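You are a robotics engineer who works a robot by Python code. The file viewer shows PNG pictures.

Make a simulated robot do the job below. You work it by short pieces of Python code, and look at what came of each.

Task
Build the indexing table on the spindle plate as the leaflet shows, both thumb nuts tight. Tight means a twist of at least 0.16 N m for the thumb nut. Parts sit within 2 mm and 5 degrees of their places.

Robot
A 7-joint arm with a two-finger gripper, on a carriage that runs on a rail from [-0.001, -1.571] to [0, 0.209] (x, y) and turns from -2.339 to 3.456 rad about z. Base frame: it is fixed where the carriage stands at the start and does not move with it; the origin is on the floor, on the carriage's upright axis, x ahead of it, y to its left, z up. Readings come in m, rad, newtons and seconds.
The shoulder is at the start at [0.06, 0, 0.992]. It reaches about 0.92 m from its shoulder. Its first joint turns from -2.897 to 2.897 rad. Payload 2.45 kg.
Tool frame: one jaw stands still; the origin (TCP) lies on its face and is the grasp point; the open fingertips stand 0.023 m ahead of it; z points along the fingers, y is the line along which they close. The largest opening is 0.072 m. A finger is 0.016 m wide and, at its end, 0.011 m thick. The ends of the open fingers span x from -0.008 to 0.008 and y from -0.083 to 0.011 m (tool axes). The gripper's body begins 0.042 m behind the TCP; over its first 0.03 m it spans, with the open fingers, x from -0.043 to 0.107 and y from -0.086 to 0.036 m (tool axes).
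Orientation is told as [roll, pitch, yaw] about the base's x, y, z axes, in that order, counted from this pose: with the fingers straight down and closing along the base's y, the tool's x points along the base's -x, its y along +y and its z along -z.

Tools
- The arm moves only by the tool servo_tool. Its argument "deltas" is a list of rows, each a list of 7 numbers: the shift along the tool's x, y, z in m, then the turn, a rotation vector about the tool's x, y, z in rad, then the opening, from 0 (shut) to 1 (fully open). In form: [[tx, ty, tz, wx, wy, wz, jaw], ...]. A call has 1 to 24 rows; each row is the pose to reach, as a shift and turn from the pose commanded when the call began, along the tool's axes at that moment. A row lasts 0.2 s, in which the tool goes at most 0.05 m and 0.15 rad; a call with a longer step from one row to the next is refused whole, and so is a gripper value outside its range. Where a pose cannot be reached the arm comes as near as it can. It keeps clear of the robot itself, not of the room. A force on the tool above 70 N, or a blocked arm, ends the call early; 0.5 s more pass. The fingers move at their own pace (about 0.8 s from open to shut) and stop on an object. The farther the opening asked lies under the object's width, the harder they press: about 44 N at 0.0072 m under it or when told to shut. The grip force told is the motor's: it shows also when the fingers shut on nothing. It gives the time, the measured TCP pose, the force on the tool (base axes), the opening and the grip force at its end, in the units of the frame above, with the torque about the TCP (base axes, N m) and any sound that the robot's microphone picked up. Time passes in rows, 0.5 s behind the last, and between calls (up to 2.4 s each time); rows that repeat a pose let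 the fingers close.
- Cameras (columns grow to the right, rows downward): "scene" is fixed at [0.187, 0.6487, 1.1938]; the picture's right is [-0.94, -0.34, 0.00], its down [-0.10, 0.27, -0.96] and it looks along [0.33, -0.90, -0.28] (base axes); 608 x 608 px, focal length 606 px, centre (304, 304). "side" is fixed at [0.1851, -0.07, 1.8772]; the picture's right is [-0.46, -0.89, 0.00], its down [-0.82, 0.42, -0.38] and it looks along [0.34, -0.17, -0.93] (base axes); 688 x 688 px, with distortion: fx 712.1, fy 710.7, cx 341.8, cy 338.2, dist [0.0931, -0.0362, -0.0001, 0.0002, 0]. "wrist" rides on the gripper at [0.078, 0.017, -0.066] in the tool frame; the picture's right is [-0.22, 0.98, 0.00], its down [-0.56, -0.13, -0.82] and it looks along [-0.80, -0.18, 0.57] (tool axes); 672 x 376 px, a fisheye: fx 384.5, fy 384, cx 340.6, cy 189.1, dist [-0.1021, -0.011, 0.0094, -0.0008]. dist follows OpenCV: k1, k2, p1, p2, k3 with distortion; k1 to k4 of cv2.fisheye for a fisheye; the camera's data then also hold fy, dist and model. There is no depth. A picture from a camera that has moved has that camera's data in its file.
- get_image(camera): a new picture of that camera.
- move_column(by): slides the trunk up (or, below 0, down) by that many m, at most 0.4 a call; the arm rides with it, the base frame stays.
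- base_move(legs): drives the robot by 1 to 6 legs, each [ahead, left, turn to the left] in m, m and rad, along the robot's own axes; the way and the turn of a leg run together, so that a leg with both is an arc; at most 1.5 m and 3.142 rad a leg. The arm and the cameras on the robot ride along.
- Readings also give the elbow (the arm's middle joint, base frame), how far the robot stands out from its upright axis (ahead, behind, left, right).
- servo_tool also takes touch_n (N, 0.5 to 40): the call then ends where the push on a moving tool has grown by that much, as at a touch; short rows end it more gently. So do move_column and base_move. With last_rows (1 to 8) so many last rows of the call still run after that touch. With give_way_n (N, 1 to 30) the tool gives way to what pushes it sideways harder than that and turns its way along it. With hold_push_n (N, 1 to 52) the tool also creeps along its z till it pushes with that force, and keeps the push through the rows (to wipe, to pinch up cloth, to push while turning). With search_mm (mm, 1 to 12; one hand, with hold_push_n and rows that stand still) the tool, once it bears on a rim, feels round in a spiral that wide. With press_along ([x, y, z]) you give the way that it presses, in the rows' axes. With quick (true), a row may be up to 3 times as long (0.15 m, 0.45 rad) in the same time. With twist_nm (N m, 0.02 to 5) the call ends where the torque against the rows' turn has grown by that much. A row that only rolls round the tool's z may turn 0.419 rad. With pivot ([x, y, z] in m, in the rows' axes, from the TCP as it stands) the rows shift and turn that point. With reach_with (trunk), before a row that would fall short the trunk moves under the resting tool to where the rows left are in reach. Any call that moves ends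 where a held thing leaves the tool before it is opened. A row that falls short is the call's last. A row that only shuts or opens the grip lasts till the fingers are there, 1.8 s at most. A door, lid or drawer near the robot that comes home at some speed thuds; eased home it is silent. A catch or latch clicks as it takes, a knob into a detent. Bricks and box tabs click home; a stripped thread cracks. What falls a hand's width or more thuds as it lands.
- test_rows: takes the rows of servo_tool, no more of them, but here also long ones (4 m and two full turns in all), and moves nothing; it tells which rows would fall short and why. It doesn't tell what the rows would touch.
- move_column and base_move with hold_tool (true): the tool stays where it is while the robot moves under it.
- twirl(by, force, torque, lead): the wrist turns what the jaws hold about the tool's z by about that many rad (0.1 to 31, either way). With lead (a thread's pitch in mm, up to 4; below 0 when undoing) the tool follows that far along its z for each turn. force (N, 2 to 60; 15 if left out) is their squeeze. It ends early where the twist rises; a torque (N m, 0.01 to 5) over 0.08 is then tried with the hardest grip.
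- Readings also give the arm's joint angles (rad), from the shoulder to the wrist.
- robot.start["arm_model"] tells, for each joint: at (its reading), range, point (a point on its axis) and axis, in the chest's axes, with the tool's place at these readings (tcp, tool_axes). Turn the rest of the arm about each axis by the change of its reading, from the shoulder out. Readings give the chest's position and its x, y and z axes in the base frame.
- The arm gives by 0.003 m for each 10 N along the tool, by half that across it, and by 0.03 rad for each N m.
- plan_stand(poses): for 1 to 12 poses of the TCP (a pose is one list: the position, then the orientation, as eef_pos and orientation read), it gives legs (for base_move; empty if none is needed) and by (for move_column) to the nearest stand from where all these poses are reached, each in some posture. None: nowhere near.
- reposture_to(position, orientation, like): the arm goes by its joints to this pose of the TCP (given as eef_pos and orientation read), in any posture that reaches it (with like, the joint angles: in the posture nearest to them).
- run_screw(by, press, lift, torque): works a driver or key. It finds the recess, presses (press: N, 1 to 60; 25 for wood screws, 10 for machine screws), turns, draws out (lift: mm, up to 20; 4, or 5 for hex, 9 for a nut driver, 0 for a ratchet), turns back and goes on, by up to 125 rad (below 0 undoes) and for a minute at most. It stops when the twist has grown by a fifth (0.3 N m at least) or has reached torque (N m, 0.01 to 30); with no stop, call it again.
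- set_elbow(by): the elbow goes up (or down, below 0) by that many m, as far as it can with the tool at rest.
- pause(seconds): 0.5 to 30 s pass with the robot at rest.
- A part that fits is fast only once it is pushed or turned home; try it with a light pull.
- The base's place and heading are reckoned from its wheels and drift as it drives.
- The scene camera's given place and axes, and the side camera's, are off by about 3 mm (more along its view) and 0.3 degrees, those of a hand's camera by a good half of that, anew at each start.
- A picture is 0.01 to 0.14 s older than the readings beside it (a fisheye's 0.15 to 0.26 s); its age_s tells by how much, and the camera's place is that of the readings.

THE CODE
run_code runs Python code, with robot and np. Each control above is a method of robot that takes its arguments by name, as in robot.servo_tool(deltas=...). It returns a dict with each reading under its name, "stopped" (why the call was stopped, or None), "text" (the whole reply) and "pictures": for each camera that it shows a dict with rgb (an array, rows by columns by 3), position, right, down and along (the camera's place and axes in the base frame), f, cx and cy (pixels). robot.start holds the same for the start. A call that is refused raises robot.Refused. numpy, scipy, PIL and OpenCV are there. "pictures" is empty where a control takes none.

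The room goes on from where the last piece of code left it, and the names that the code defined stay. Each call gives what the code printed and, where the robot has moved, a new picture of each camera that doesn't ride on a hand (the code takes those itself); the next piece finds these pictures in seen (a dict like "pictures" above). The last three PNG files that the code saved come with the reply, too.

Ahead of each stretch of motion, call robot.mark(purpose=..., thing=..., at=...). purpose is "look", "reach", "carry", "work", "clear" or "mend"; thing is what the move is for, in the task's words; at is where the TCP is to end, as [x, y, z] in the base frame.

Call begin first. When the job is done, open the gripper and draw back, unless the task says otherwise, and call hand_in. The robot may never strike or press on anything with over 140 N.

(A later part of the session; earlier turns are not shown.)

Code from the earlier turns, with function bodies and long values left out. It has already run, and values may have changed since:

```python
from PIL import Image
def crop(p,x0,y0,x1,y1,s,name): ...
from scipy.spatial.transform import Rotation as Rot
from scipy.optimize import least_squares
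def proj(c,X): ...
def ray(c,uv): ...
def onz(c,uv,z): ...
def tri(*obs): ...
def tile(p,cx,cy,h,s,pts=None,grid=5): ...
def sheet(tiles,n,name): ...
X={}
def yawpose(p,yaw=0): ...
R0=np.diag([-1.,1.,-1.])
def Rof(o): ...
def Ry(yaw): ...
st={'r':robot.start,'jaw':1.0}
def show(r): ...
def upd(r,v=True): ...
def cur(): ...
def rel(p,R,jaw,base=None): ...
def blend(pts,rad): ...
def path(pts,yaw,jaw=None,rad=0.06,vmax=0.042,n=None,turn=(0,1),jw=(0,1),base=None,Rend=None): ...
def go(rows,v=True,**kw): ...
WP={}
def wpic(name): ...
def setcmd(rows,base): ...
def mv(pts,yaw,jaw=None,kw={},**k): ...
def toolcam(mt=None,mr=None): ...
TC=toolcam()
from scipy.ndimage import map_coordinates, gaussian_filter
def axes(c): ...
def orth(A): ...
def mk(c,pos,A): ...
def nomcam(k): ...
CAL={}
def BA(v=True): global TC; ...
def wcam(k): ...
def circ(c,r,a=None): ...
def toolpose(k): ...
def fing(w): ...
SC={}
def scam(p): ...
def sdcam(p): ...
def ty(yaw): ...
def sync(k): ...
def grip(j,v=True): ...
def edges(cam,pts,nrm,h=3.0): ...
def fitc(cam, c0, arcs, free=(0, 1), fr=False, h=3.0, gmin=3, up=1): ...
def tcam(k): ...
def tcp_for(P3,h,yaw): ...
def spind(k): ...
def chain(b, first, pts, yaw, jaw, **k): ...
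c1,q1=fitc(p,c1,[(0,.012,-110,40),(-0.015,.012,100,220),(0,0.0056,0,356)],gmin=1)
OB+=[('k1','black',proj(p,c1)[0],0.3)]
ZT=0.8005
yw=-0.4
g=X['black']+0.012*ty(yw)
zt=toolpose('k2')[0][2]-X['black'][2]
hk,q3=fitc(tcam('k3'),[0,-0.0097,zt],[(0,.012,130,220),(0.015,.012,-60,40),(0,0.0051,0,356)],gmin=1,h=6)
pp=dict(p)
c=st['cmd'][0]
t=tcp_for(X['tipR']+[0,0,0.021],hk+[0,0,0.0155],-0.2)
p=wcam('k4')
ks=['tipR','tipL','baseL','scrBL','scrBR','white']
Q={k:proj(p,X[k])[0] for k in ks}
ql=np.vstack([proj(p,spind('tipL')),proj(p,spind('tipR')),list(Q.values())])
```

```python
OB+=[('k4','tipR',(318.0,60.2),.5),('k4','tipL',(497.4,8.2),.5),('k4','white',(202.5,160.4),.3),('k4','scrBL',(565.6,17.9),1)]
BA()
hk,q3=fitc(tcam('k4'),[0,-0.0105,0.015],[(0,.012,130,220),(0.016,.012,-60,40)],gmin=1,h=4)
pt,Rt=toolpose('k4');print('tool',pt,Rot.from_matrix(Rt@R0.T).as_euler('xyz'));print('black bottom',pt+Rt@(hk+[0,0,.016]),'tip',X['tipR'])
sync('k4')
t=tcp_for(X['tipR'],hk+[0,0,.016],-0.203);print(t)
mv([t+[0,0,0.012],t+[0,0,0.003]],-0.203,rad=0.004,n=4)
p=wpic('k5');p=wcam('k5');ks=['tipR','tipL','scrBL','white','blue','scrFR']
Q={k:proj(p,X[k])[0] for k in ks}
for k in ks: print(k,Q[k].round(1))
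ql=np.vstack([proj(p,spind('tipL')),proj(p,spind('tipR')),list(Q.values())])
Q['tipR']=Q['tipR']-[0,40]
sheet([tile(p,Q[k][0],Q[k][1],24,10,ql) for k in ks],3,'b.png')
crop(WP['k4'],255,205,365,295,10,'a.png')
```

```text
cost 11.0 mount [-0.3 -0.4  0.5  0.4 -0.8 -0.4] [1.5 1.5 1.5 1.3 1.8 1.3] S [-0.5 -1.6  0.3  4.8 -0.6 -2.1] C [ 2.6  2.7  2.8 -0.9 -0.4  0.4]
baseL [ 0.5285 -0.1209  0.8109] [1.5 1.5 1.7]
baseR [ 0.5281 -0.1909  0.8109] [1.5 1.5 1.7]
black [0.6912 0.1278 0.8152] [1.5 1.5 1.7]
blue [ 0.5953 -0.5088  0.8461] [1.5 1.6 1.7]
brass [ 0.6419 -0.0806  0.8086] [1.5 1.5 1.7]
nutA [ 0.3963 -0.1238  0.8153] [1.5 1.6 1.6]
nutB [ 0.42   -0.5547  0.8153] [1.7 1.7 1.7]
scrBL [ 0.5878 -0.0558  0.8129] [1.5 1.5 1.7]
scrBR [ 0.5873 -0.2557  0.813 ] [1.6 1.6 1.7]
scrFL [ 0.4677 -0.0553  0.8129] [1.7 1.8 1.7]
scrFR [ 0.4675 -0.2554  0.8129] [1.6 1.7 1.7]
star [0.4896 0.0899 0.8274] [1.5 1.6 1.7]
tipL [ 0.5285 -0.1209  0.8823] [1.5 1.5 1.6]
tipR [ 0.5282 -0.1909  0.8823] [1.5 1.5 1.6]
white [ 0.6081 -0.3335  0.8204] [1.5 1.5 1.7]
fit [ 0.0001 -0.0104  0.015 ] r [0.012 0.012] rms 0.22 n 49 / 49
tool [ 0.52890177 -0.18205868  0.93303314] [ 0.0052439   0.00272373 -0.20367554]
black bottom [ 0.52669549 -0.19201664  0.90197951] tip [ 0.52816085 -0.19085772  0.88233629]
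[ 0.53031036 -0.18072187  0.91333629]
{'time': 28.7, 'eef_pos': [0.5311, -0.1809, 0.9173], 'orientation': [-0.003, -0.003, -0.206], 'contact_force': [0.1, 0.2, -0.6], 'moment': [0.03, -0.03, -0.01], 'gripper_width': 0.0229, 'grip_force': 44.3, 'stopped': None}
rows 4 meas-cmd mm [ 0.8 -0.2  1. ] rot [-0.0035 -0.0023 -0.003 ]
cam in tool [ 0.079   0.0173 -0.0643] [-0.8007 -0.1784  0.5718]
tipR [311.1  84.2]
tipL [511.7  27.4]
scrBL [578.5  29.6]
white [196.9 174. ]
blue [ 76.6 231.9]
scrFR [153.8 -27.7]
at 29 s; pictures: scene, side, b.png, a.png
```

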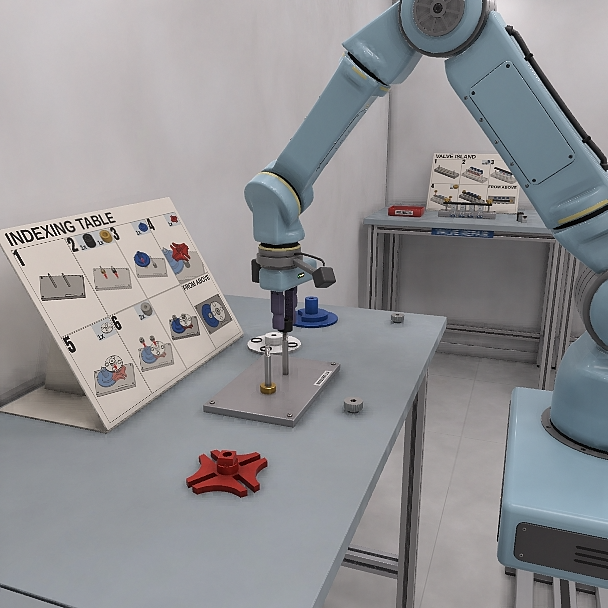

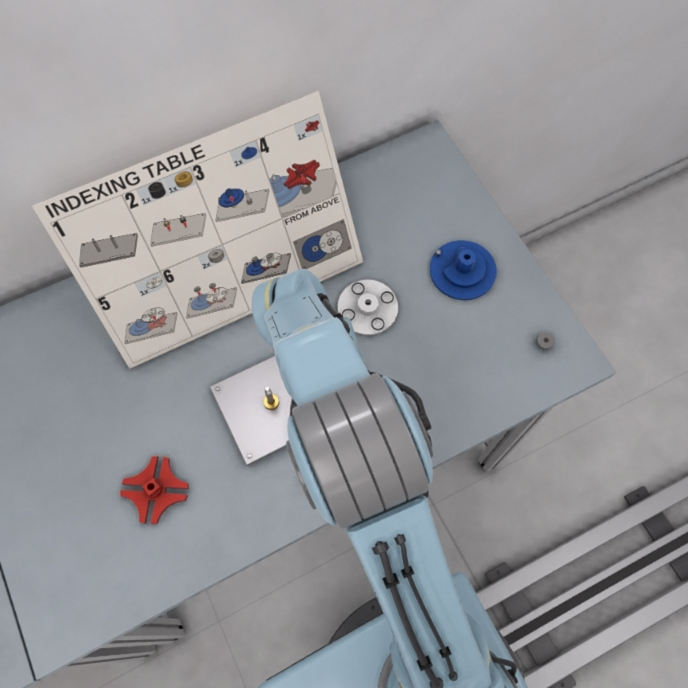

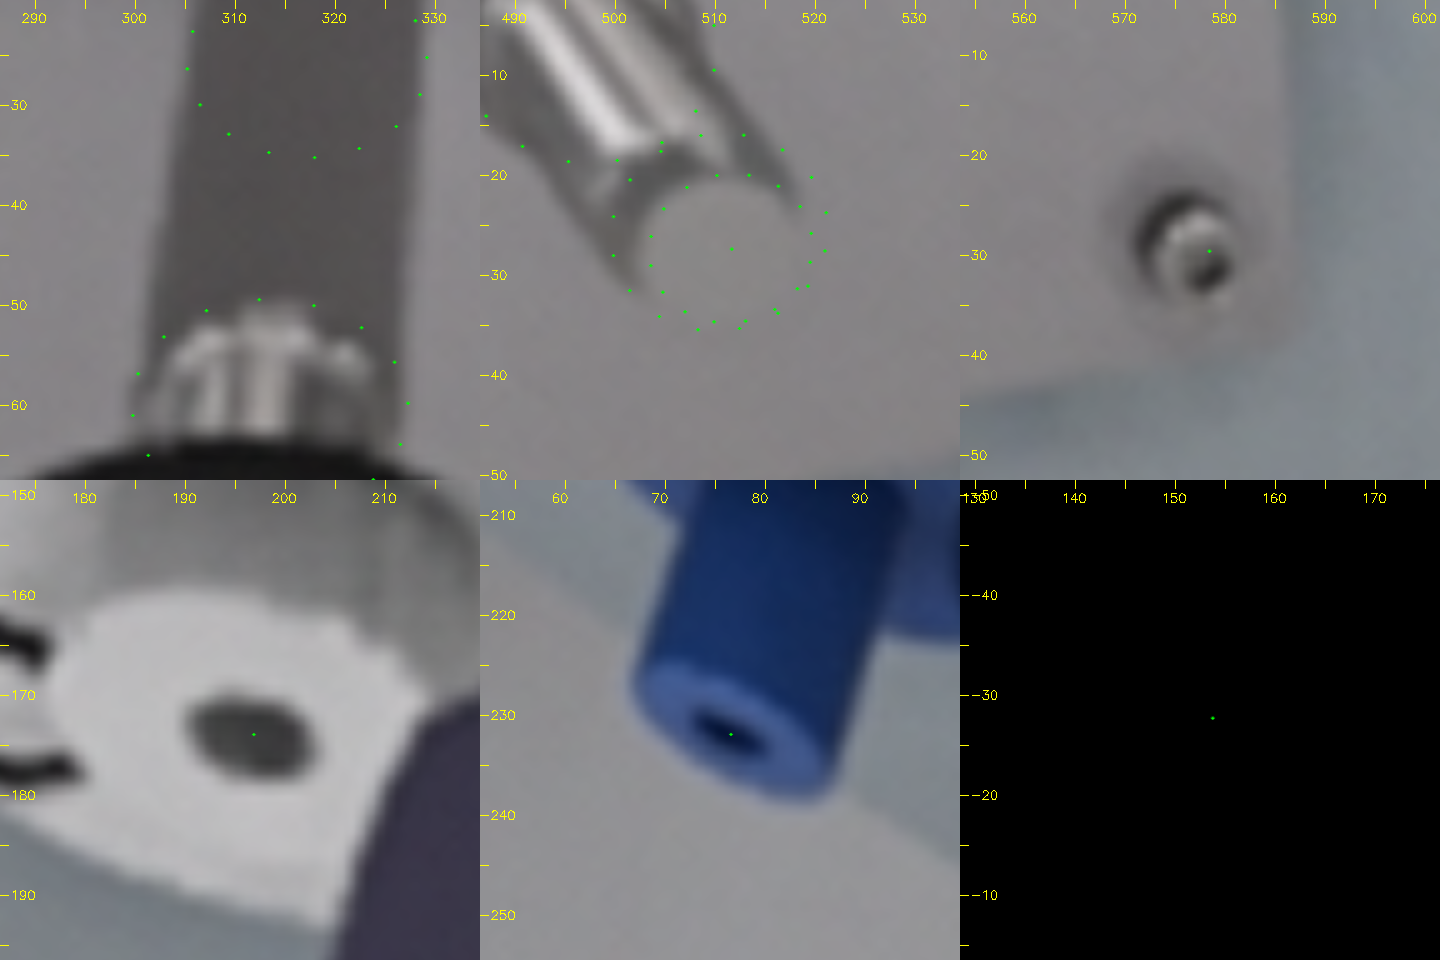

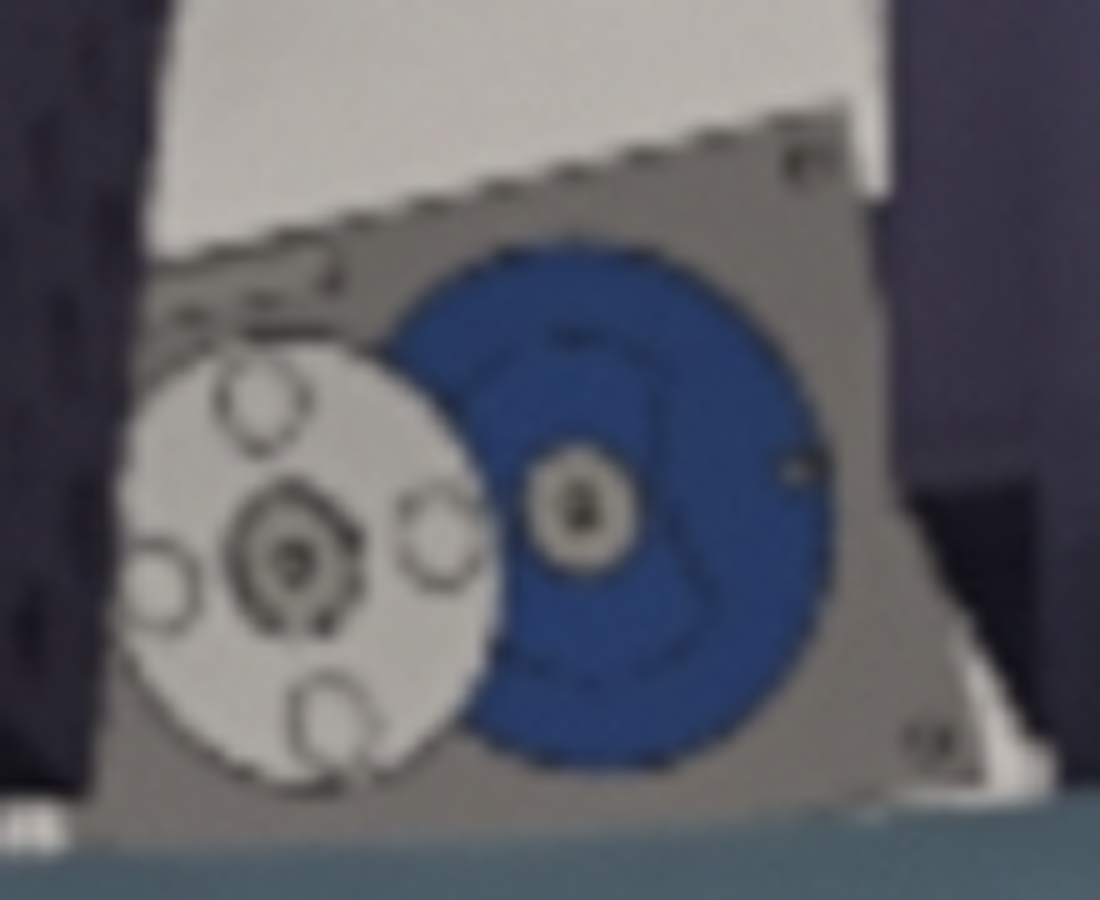

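```python
OB+=[('k5','tipL',(510.6,27.8),.5),('k5','white',(196.6,174.3),.3),('k5','blue',(76.6,231.9),.4),('k5','scrBL',(577.2,29.6),1)]
BA(False)
pt,Rt=toolpose('k5');print('tool',pt,Rot.from_matrix(Rt@R0.T).as_euler('xyz'));bb=pt+Rt@(hk+[0,0,.016]);print('black bottom',bb,'tip',X['tipR'])
st['cmd']=(pt,Rof([-0.002,-0.001,-0.205]))
d=X['tipR']-bb;d[2]=0
e=pt+d;e[2]=0.8455
r=mv([pt+d-[0,0,0.003],e],-0.205,rad=0.002,vmax=0.008,kw=dict(touch_n=12))
print(r['text'])
p=wpic('k6');crop(p,0,0,672,376,2,'a.png')
```

```text
tool [ 0.53058448 -0.18061959  0.91678065] [-0.00336259 -0.00362998 -0.20547747]
black bottom [ 0.52849864 -0.19087502  0.88581565] tip [ 0.52814044 -0.1909283   0.88229399]
{'time': 32.3, 'eef_pos': [0.5304, -0.181, 0.8464], 'orientation': [-0.002, -0.004, -0.203], 'contact_force': [1.0, -0.3, 0.2], 'moment': [0.0, -0.02, 0.03], 'gripper_width': 0.0229, 'grip_force': 44.0, 'stopped': None}
rows 13 meas-cmd mm [ 0.2 -0.3  0.9] rot [-0.0028 -0.0035  0.002 ]
time: 32.3
eef_pos: [0.5304, -0.181, 0.8464]
orientation: [-0.002, -0.004, -0.203]
contact_force: [1.0, -0.3, 0.2]
moment: [0.0, -0.02, 0.03]
gripper_width: 0.0229
grip_force: 44.0
joint angles: [-0.03, 0.66, -0.129, 1.969, 0.0, 0.602, -0.157]
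elbow: [0.3388, -0.145, 1.2912]
joints allow a turn about the tool's z of: [5.236, -3.665]
trunk travel left (down, up): [-0.475, 0.115]
robot x, y, heading: [-0.0016, -0.1506, 0.002]
stands out: [0.587, 0.228, 0.568, 1.632]
chest position: [0.0011, -0.1499, 0.9909]
chest axes: [[1.0, 0.0, -0.0001], [0.0, 1.0, 0.0], [0.0001, 0.0, 1.0]]
cam in tool [ 0.0768  0.0187 -0.064 ] [-0.7988 -0.1798  0.5741]
at 32 s; pictures: scene, side, a.png
```

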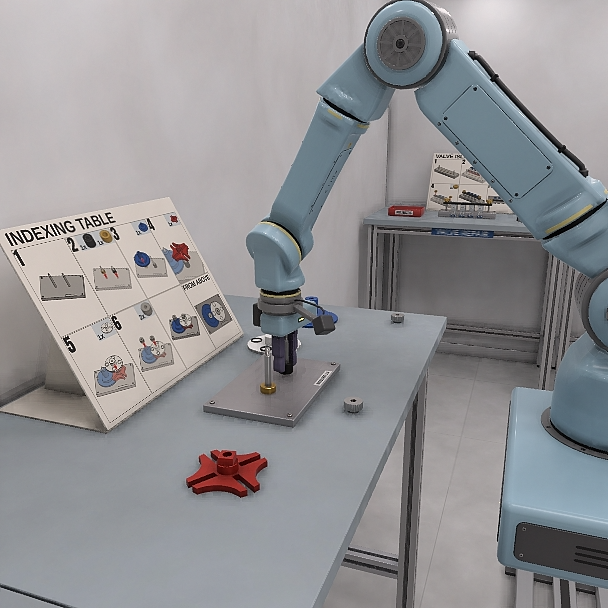

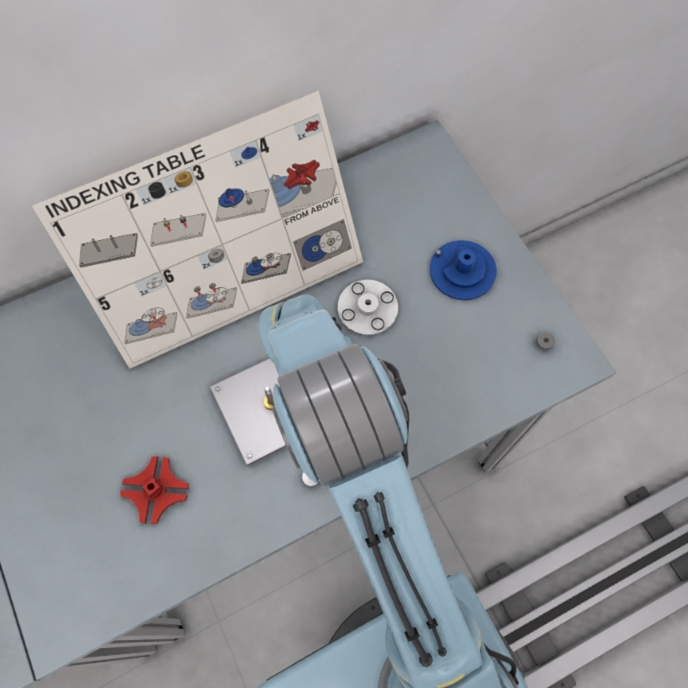

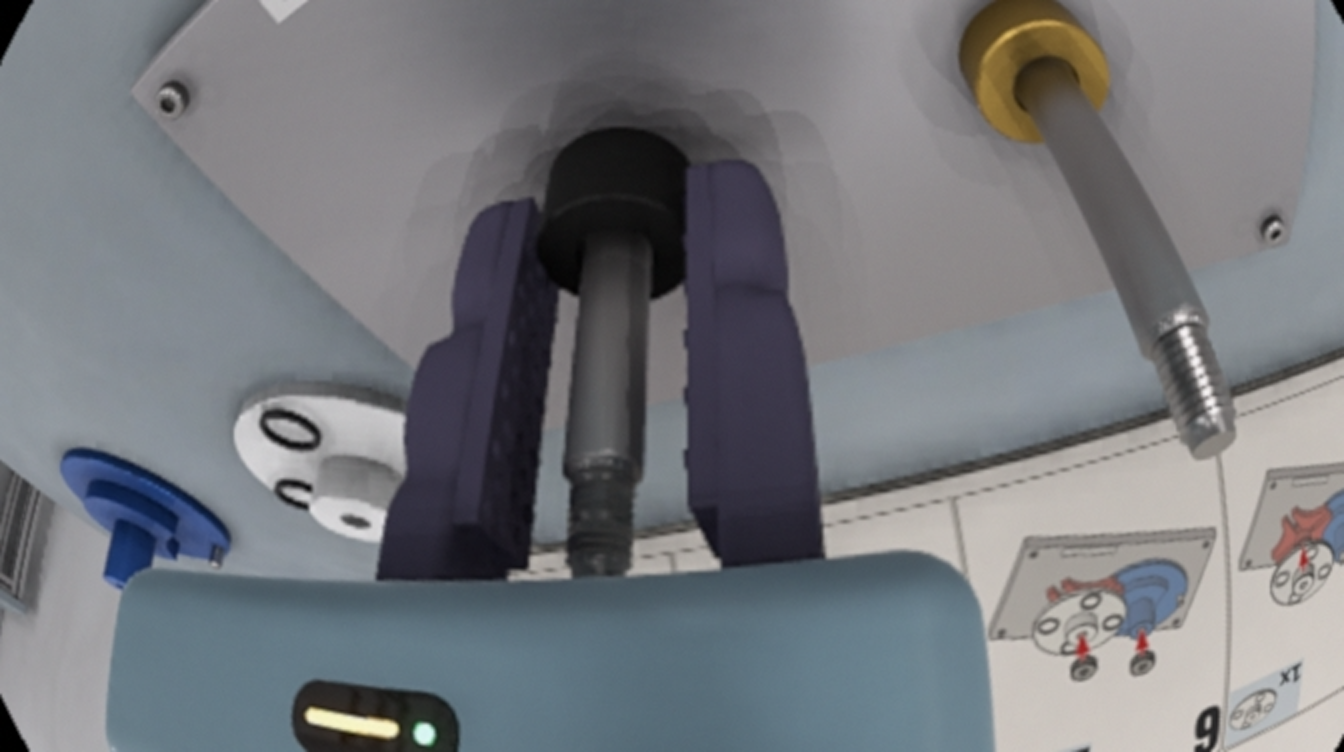

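```python
pin,r=tri((CAL['S'],(437.9,251.7)),(CAL['C'],(287.6,312.8)),(wcam('k4'),(126.6,212.2)));print(pin,r)
d=pin-X['blue'];print('pin r',np.hypot(d[0],d[1]),'angle',np.degrees(np.arctan2(d[1],d[0])))
B=X['blue']
def bmodel(B,a):
    z0=B[2]-0.046
    return np.vstack([circ(B,0.014),circ([B[0],B[1],z0+0.005],0.056),circ([B[0],B[1],z0+0.015],0.036),circ([B[0]+.0495*np.cos(a),B[1]+.0495*np.sin(a),z0+0.015],0.003)[::6]])
m=bmodel(B,np.arctan2(d[1],d[0]))
p=wcam('k4');p6=wcam('k6')
sheet([tile(p,95,192,45,8,proj(p,m)),tile(CAL['S'],463,270,45,8,proj(CAL['S'],m)),tile(CAL['C'],311,312,30,12,proj(CAL['C'],m)),tile(p6,590,190,45,8,proj(p6,spind('tipL')))],2,'a.png')
```

```text
[ 0.63835066 -0.48393843  0.8148791 ] [array([-0.28, -0.15]), array([0.13, 0.33]), array([-0.38,  0.49])]
pin r 0.049751920664306865 angle 30.123348421797672
at 32 s; pictures: a.png
```

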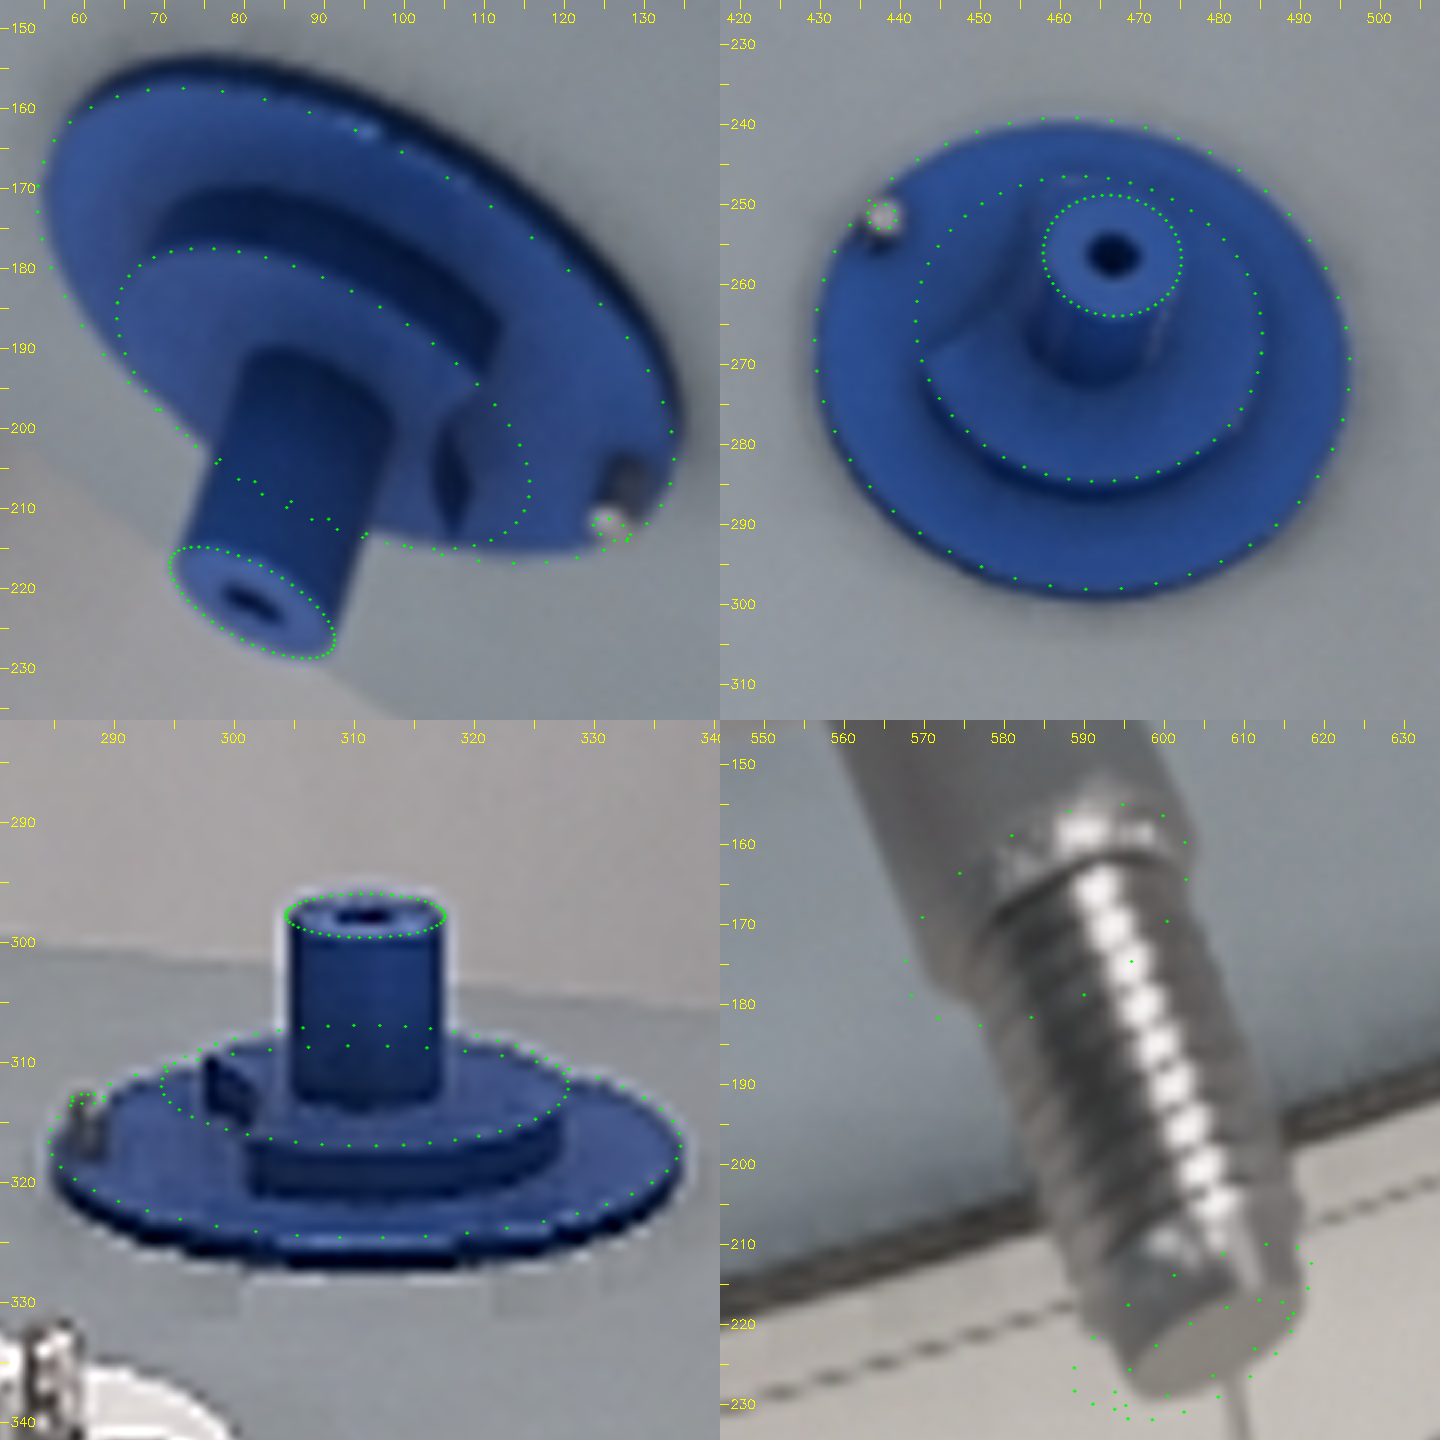

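```python
def release_rows(b,yaw,jaw,up,side=0.0035):
    c=b[0];s=c+side*ty(yaw)
    rows=[rel(c,b[1],jaw,b),rel(c+0.7*side*ty(yaw),b[1],jaw,b),rel(s+[0,0,0.002],b[1],jaw,b)]
    for z in up: rows.append(rel(s+[0,0,z],b[1],jaw,b))
    return rows,s
b=st['cmd'];yw=-0.8
g=X['blue']+0.0145*ty(yw);g[2]=0.845
hov=g+Ry(yw)@[0.02,0.002,-0.045]
rows,s=release_rows(b,-0.205,0.48,[0.012,0.033,0.06])
robot.mark(purpose='clear',thing='black spacer',at=list(s+[0,0,0.075]))
go(rows[:1])
rows=chain(b,rows[1:],[s+[0.0,-0.01,0.105],(0.575,-0.45,0.945),hov],yw,0.62,rad=[0.035,0.06],vmax=0.04)
print(len(rows),np.linalg.norm(np.diff(np.array(rows)[:,:3],axis=0),axis=1).round(3),robot.test_rows(deltas=rows)['text'])
robot.mark(purpose='reach',thing='blue driver',at=list(g))
go(rows);setcmd(rows,b);print(st['cmd'][0])
p=wpic('d1');crop(p,0,0,672,376,2,'a.png')
sheet([tile(robot.get_image(camera='scene')['pictures']['scene'],275,365,40,12)],1,'b.png')
```

```text
{'time': 32.9, 'eef_pos': [0.5303, -0.1806, 0.8463], 'orientation': [-0.002, -0.004, -0.197], 'contact_force': [1.1, 1.3, -0.1], 'moment': [0.0, -0.01, 0.02], 'gripper_width': 0.035, 'grip_force': 0.1, 'stopped': None}
17 [0.002 0.01  0.021 0.027 0.02  0.024 0.034 0.04  0.04  0.04  0.04  0.04
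 0.035 0.025 0.015 0.005] every row is in reach
{'time': 37.1, 'eef_pos': [0.5953, -0.4824, 0.8894], 'orientation': [-0.004, -0.002, -0.797], 'contact_force': [-0.4, -0.2, 0.2], 'moment': [0.02, -0.01, -0.01], 'gripper_width': 0.0441, 'grip_force': 0.1, 'stopped': None}
[ 0.59322013 -0.48306431  0.89      ]
cam in tool [ 0.0788  0.0181 -0.0641] [-0.7983 -0.1783  0.5753]
at 37 s; pictures: scene, side, a.png, b.png
```

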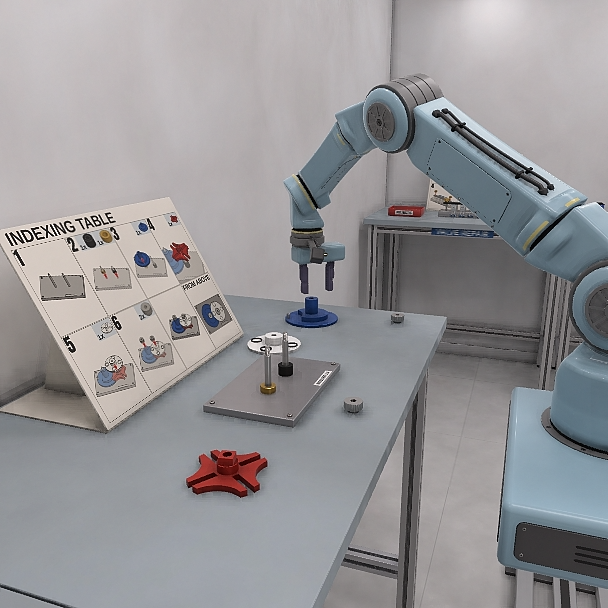

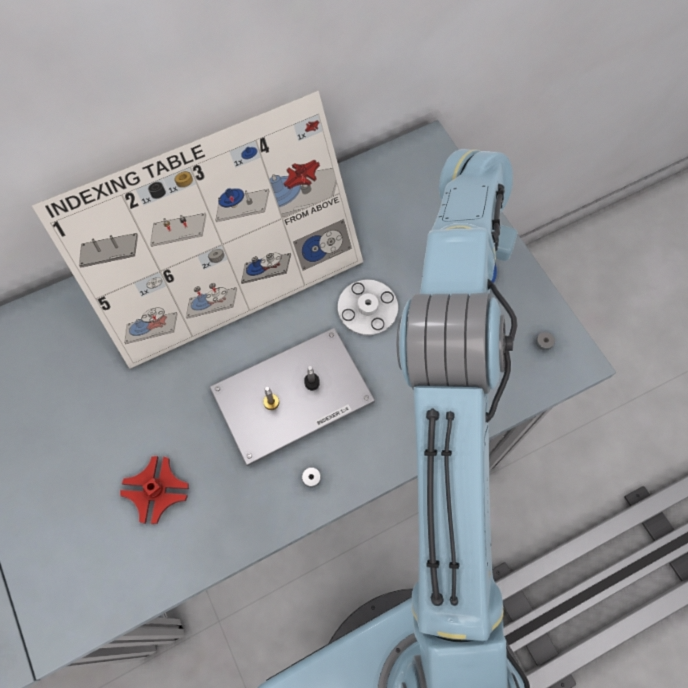

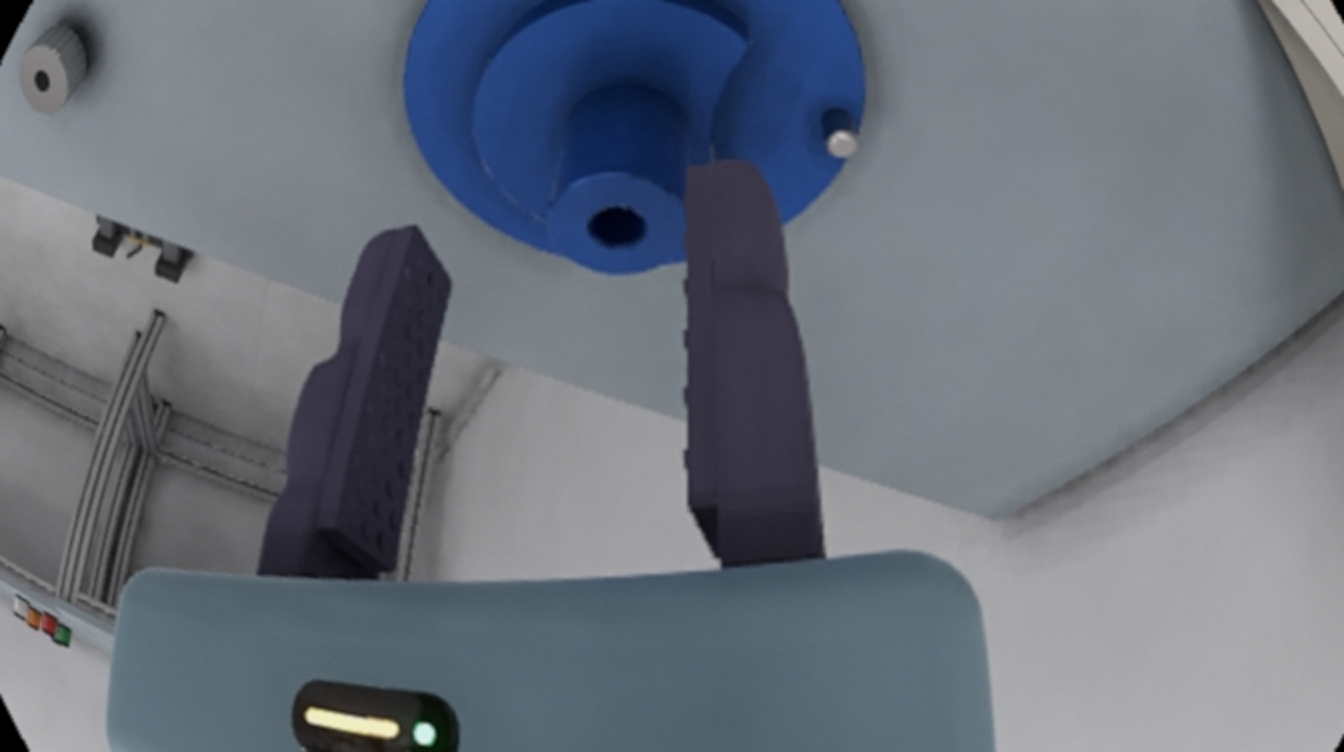

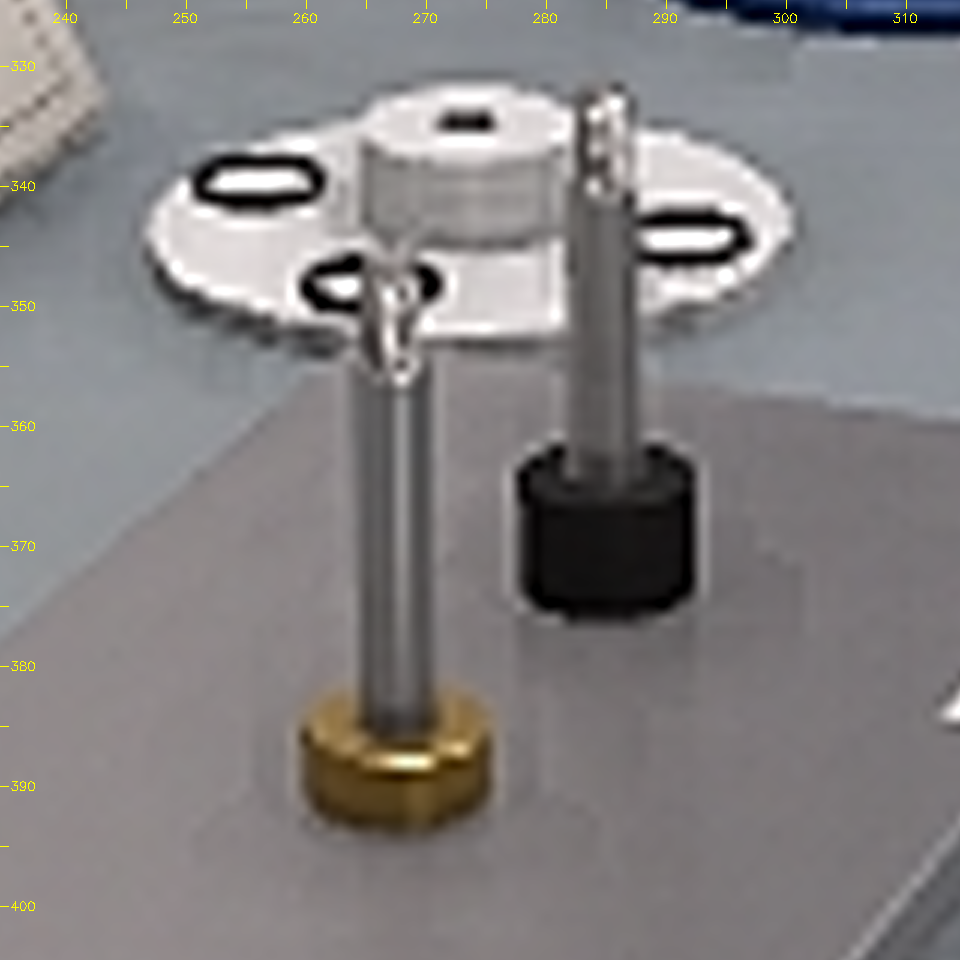

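```python
p=wcam('d1');print(proj(p,[X['blue'],pin,X['nutB']]))
c1,q1=fitc(p,onz(p,(308,113),X['blue'][2])[0],[(0,.0054,0,356),(0,.014,-75,-15),(0,.014,100,190)],fr=True,gmin=1)
X['pin']=pin
OB+=[('d1','blue',proj(p,c1)[0],0.3),('d1','pin',(420.8,71.6),0.4),('S','pin',(437.9,251.7),.4),('C','pin',(287.6,312.8),.6),('k4','pin',(126.6,212.2),.6),('d1','nutB',(20.8,40.2),0.4)]
BA()
d=X['pin']-X['blue'];print('pin r',np.hypot(d[0],d[1]),'angle',np.degrees(np.arctan2(d[1],d[0])))
p=wcam('d1')
c2,q2=fitc(p,X['blue']*[1,1,0]+[0,0,0.805],[(0,.0555,-170,-90),(0,.0555,0,60)],fr=True,gmin=1)
sheet([tile(p,308,110,45,8,q1),tile(p,415,70,45,8,np.vstack([q2,proj(p,X['pin'])])),tile(p,30,35,30,12,proj(p,X['nutB']))],3,'a.png')
```

```text
[[304.91540397 113.09128769]
 [419.52010449  70.69641427]
 [ 17.31403123  41.14718498]]
fit [ 0.5965 -0.5085  0.846 ] r [0.0055 0.0135 0.0142] rms 0.66 n 126 / 129
cost 15.5 mount [-0.7 -1.6  0.2  1.  -0.5 -0.7] [1.  1.  1.5 1.1 1.6 1.2] S [-0.8 -2.8 -0.4  4.2 -1.3 -1.5] C [ 2.2  0.6  1.7 -1.  -2.1  0.9]
baseL [ 0.5287 -0.1223  0.8109] [1.  1.  1.6]
baseR [ 0.5284 -0.1925  0.8109] [1.  1.  1.6]
black [0.6912 0.1263 0.8153] [1.2 1.1 1.6]
blue [ 0.5958 -0.5104  0.8462] [1.  1.1 1.6]
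brass [ 0.6421 -0.082   0.8086] [1.1 1.1 1.7]
nutA [ 0.3967 -0.1255  0.8148] [1.  1.1 1.6]
nutB [ 0.421  -0.5562  0.8147] [1.1 1.  1.6]
pin [ 0.6389 -0.4859  0.8145] [1.2 1.2 1.9]
scrBL [ 0.5881 -0.0573  0.8128] [1.1 1.1 1.6]
scrBR [ 0.5877 -0.2573  0.813 ] [1.2 1.2 1.6]
scrFL [ 0.468  -0.0568  0.8129] [1.3 1.4 1.6]
scrFR [ 0.4678 -0.257   0.8129] [1.1 1.3 1.6]
star [0.4899 0.0883 0.8272] [1.1 1.1 1.6]
tipL [ 0.5287 -0.1223  0.8824] [1.  1.  1.5]
tipR [ 0.5285 -0.1924  0.8824] [1.  1.  1.6]
white [ 0.6085 -0.3351  0.8206] [1.  1.1 1.6]
pin r 0.0495862120057465 angle 29.638566811464152
fit [ 0.5957 -0.5092  0.805 ] r [0.0559 0.0554] rms 0.33 n 36 / 37
at 37 s; pictures: none, as the robot has not moved
```

```python
def syncp(k): st['cmd']=(toolpose(k)[0],st['cmd'][1])
syncp('d1');yw=-0.8
g=X['blue']+0.0148*ty(yw);g[2]=0.845
robot.mark(purpose='reach',thing='blue driver',at=list(g))
mv([g+[0,0,0.027],g],yw,jaw=0.55,rad=0.015,vmax=0.016)
wpic('d2')
r=grip(0.2)
p=wpic('d3')
zt=toolpose('d2')[0][2]-X['blue'][2];print('top below tcp',zt)
h2,q2=fitc(tcam('d2'),[0,-0.0148,zt],[(0,.0055,0,356)],gmin=1,h=8)
hd,q3=fitc(tcam('d3'),[0,-0.0125,zt],[(0,.0055,0,356)],gmin=1,h=8)
crop(p,0,0,672,376,2,'b.png')
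sheet([tile(WP['d2'],295,150,70,5,q2,grid=10),tile(p,295,150,70,5,q3,grid=10)],2,'a.png')
```

```text
{'time': 38.7, 'eef_pos': [0.6065, -0.5004, 0.849], 'orientation': [-0.004, -0.002, -0.797], 'contact_force': [-0.2, 0.2, 0.7], 'moment': [0.0, 0.0, 0.01], 'gripper_width': 0.0406, 'grip_force': 0.1, 'stopped': None}
rows 6 meas-cmd mm [ 0.1 -0.3  4. ] rot [-0.0042  0.0015  0.003 ]
cam in tool [ 0.0762  0.0175 -0.0638] [-0.7975 -0.1776  0.5765]
{'time': 39.4, 'eef_pos': [0.6063, -0.5007, 0.8489], 'orientation': [-0.002, -0.002, -0.797], 'contact_force': [-0.7, -0.9, 0.3], 'moment': [0.02, -0.04, 0.02], 'gripper_width': 0.0269, 'grip_force': 43.2, 'stopped': None}
cam in tool [ 0.0761  0.0176 -0.0639] [-0.7975 -0.1781  0.5765]
top below tcp 0.0017977428321273026
fit [-0.0004 -0.0155  0.0018] r [0.0055] rms 0.87 n 76 / 90
fit [-0.0014 -0.0144  0.0018] r [0.0055] rms 0.77 n 85 / 90
at 39 s; pictures: scene, side, b.png, a.png
```

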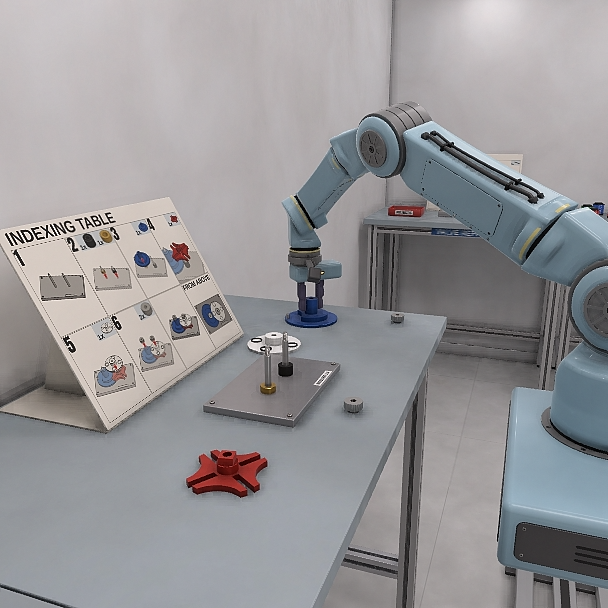

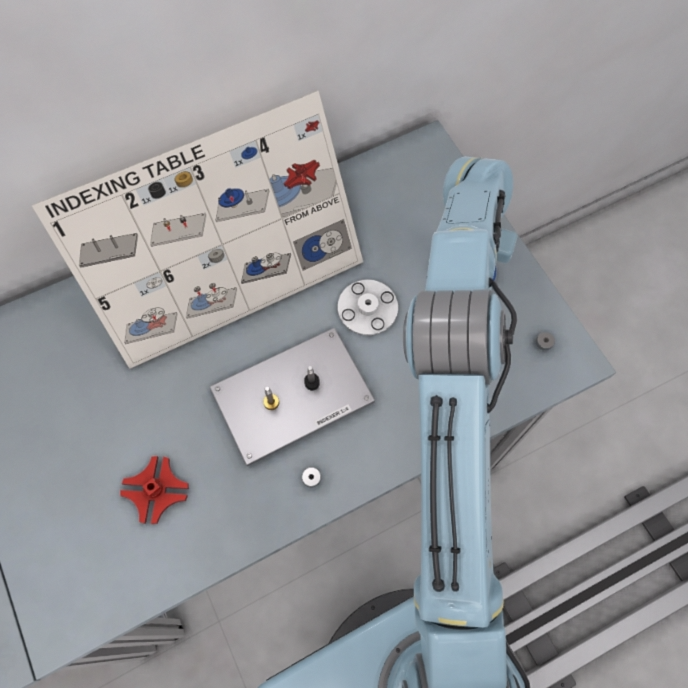

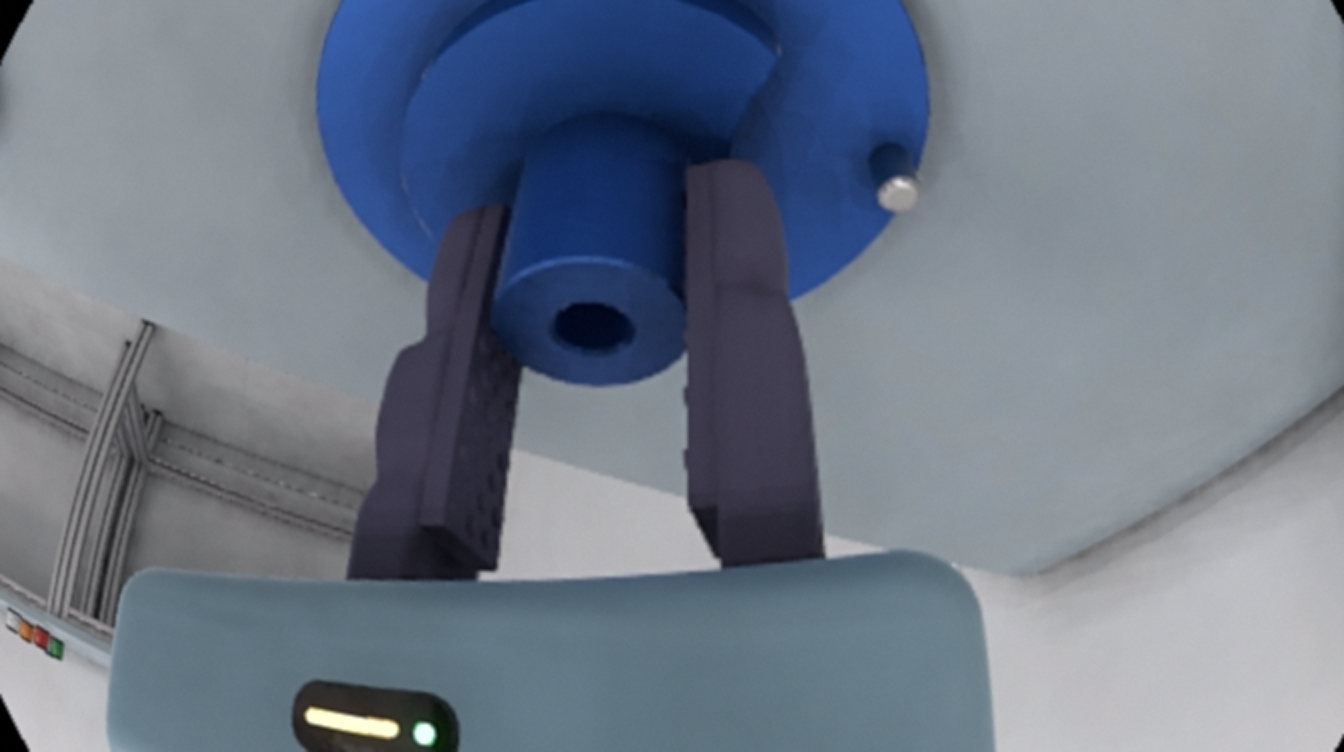

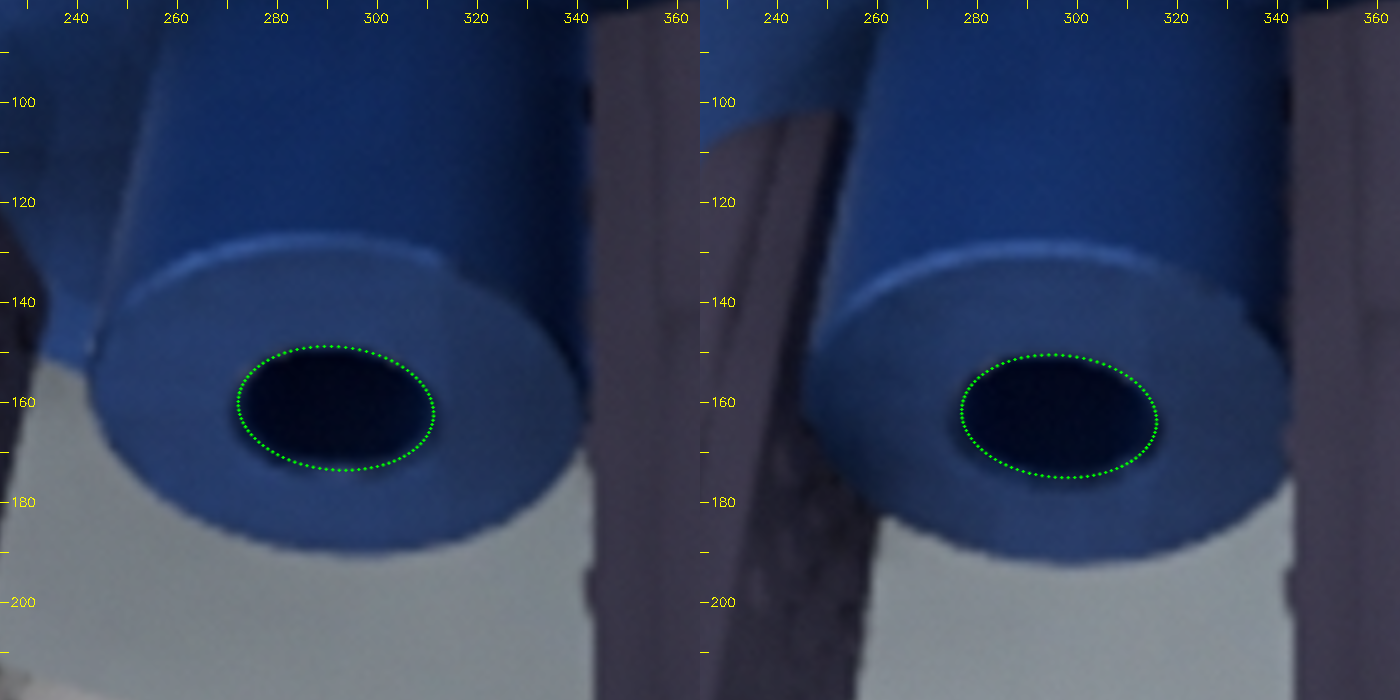

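```python
def fitp(cam,x0,arcs,free=(0,1,2,3,4),fr=(),h=3.0,gmin=2):
    # x=(cx,cy,cz,rx,ry); arcs (dz,r,a0,a1)
    x=np.array(x0,float);rs=np.array([a[1] for a in arcs]);an=[np.radians(np.arange(a[2],a[3]+.1,3)) for a in arcs];free=list(free);fr=list(fr)
    def model(x,rs,da=0):
        Pp=np.vstack([circ([0,0,a[0]],r,t+da) for a,r,t in zip(arcs,rs,an)])
        return x[:3]+Pp@Rot.from_rotvec([x[3],x[4],0]).as_matrix().T
    for it in range(3):
        pts=model(x,rs);tg=proj(cam,model(x,rs,0.01))-proj(cam,pts);tg/=np.linalg.norm(tg,axis=1,keepdims=True);n=np.stack([tg[:,1],-tg[:,0]],1)
        e,g=edges(cam,pts,n,h if it==0 else min(h,2));ok=g>gmin
        def un(v):
            xx=x.copy();xx[free]=v[:len(free)];rr=rs.copy();rr[fr]=v[len(free):];return xx,rr
        s=least_squares(lambda v:((proj(cam,model(*un(v)))-e)*n).sum(1)[ok],np.r_[x[free],rs[fr]],x_scale=1e-3,loss='soft_l1',f_scale=0.3)
        x,rs=un(s.x)
    print('fit',x.round(4),'r',np.round(rs,4),'rms',np.sqrt(np.mean(s.fun**2)).round(2),'n',ok.sum(),'/',len(ok))
    return x,proj(cam,model(x,rs))
arcsB=[(0,.014,135,225),(0.041,.0557,-125,-75),(0.041,.0557,62,92),(0.041,.0557,108,122)]
x2,q2=fitp(tcam('d2'),[-0.0004,-0.0155,0.0018,0,0],arcsB,free=(0,1,2),h=5)
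x3,q3=fitp(tcam('d3'),[-0.0014,-0.0144,0.0018,0,0],arcsB,free=(0,1,2),h=5)
x3t,q3=fitp(tcam('d3'),x3,arcsB,h=3)
x2t,_=fitp(tcam('d2'),x2,arcsB,h=3)
pp=onz(TC,(449.3,96.4),x3[2]+0.0317)[0];d=pp-x3[:3];print(pp,np.hypot(*d[:2]),np.degrees(np.arctan2(d[1],d[0])))
sheet([tile(WP['d3'],312,100,170,4,np.vstack([q3,[449.3,96.4]]),grid=20)],1,'a.png')
```

```text
Traceback (most recent call last):
  File "code29", line 18, in <module>
    x2,q2=fitp(tcam('d2'),[-0.0004,-0.0155,0.0018,0,0],arcsB,free=(0,1,2),h=5)
          ~~~~^^^^^^^^^^^^^^^^^^^^^^^^^^^^^^^^^^^^^^^^^^^^^^^^^^^^^^^^^^^^^^^^
  File "code29", line 10, in fitp
    e,g=edges(cam,pts,n,h if it==0 else min(h,2));ok=g>gmin
        ~~~~~^^^^^^^^^^^^^^^^^^^^^^^^^^^^^^^^^^^^
  File "code12", line 7, in edges
    v=np.stack([map_coordinates(im[int(ys.min())-4 if ys.min()>4 else 0:int(ys.max())+6,int(xs.min())-4 if xs.min()>4 else 0:int(xs.max())+6,i],[ys-(int(ys.min())-4 if ys.min()>4 else 0),xs-(int(xs.min())-4 if xs.min()>4 else 0)],order=3,mode='nearest') for i in range(3)],1)
                ~~~~~~~~~~~~~~~^^^^^^^^^^^^^^^^^^^^^^^^^^^^^^^^^^^^^^^^^^^^^^^^^^^^^^^^^^^^^^^^^^^^^^^^^^^^^^^^^^^^^^^^^^^^^^^^^^^^^^^^^^^^^^^^^^^^^^^^^^^^^^^^^^^^^^^^^^^^^^^^^^^^^^^^^^^^^^^^^^^^^^^^^^^^^^^^^^^^^^^^^^^^^^^^^^^^^^^^^^^^^^^^^^^^^^^^^^^^^^
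ValueError: can't extend empty axis 0 using modes other than 'constant' or 'empty'
at 39 s; pictures: none, as the robot has not moved
```

```python
from scipy.ndimage import spline_filter
def edges(cam,pts,nrm,h=3.0):
    im=cam['rgb'].astype(float);ch=[spline_filter(gaussian_filter(im[...,i],0.6)) for i in range(3)]
    q=proj(cam,pts);t=np.arange(-h,h+.01,0.1)
    xs=q[:,:1]+t*nrm[:,:1];ys=q[:,1:]+t*nrm[:,1:]
    v=np.stack([map_coordinates(c,[ys,xs],order=3,prefilter=False,mode='nearest') for c in ch],-1)
    g=np.linalg.norm(np.gradient(v,axis=1),axis=2);i=g.argmax(1)
    ok=(i>0)&(i<len(t)-1)&(xs.min(1)>1)&(ys.min(1)>1)&(xs.max(1)<im.shape[1]-2)&(ys.max(1)<im.shape[0]-2)
    return q+t[i][:,None]*nrm,np.where(ok,g.max(1)*10,0)
arcsB=[(0,.014,135,225),(0.041,.0557,-125,-65),(0.041,.0557,62,92),(0.041,.0557,115,128)]
x2,q2=fitp(tcam('d2'),[-0.0004,-0.0155,0.0018,0,0],arcsB,free=(0,1,2),h=5)
x3,q3=fitp(tcam('d3'),[-0.0014,-0.0144,0.0018,0,0],arcsB,free=(0,1,2),h=5)
x3t,q3=fitp(tcam('d3'),x3,arcsB,h=3)
x2t,_=fitp(tcam('d2'),x2,arcsB,h=3)
pp=onz(TC,(449.3,96.4),x3[2]+0.0317)[0];d=pp-x3[:3];print(pp,np.hypot(*d[:2]),np.degrees(np.arctan2(d[1],d[0])))
crp=tile(WP['d3'],312,100,170,4,np.vstack([q3,[449.3,96.4]]),grid=20)[270:1100]
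Image.fromarray(crp).save('a.png')
```

```text
fit [ 0.0006 -0.0146  0.001   0.      0.    ] r [0.014  0.0557 0.0557 0.0557] rms 0.7 n 58 / 68
fit [ 0.0006 -0.0135  0.0002  0.      0.    ] r [0.014  0.0557 0.0557 0.0557] rms 0.67 n 62 / 68
fit [ 0.0005 -0.0142 -0.     -0.0127  0.0114] r [0.014  0.0557 0.0557 0.0557] rms 0.4 n 61 / 68
fit [ 0.0005 -0.0154  0.0008 -0.0155  0.0115] r [0.014  0.0557 0.0557 0.0557] rms 0.45 n 59 / 68
[-0.01219268  0.03413458  0.03187479] 0.04934303810299727 105.06515369333262
at 39 s; pictures: a.png
```

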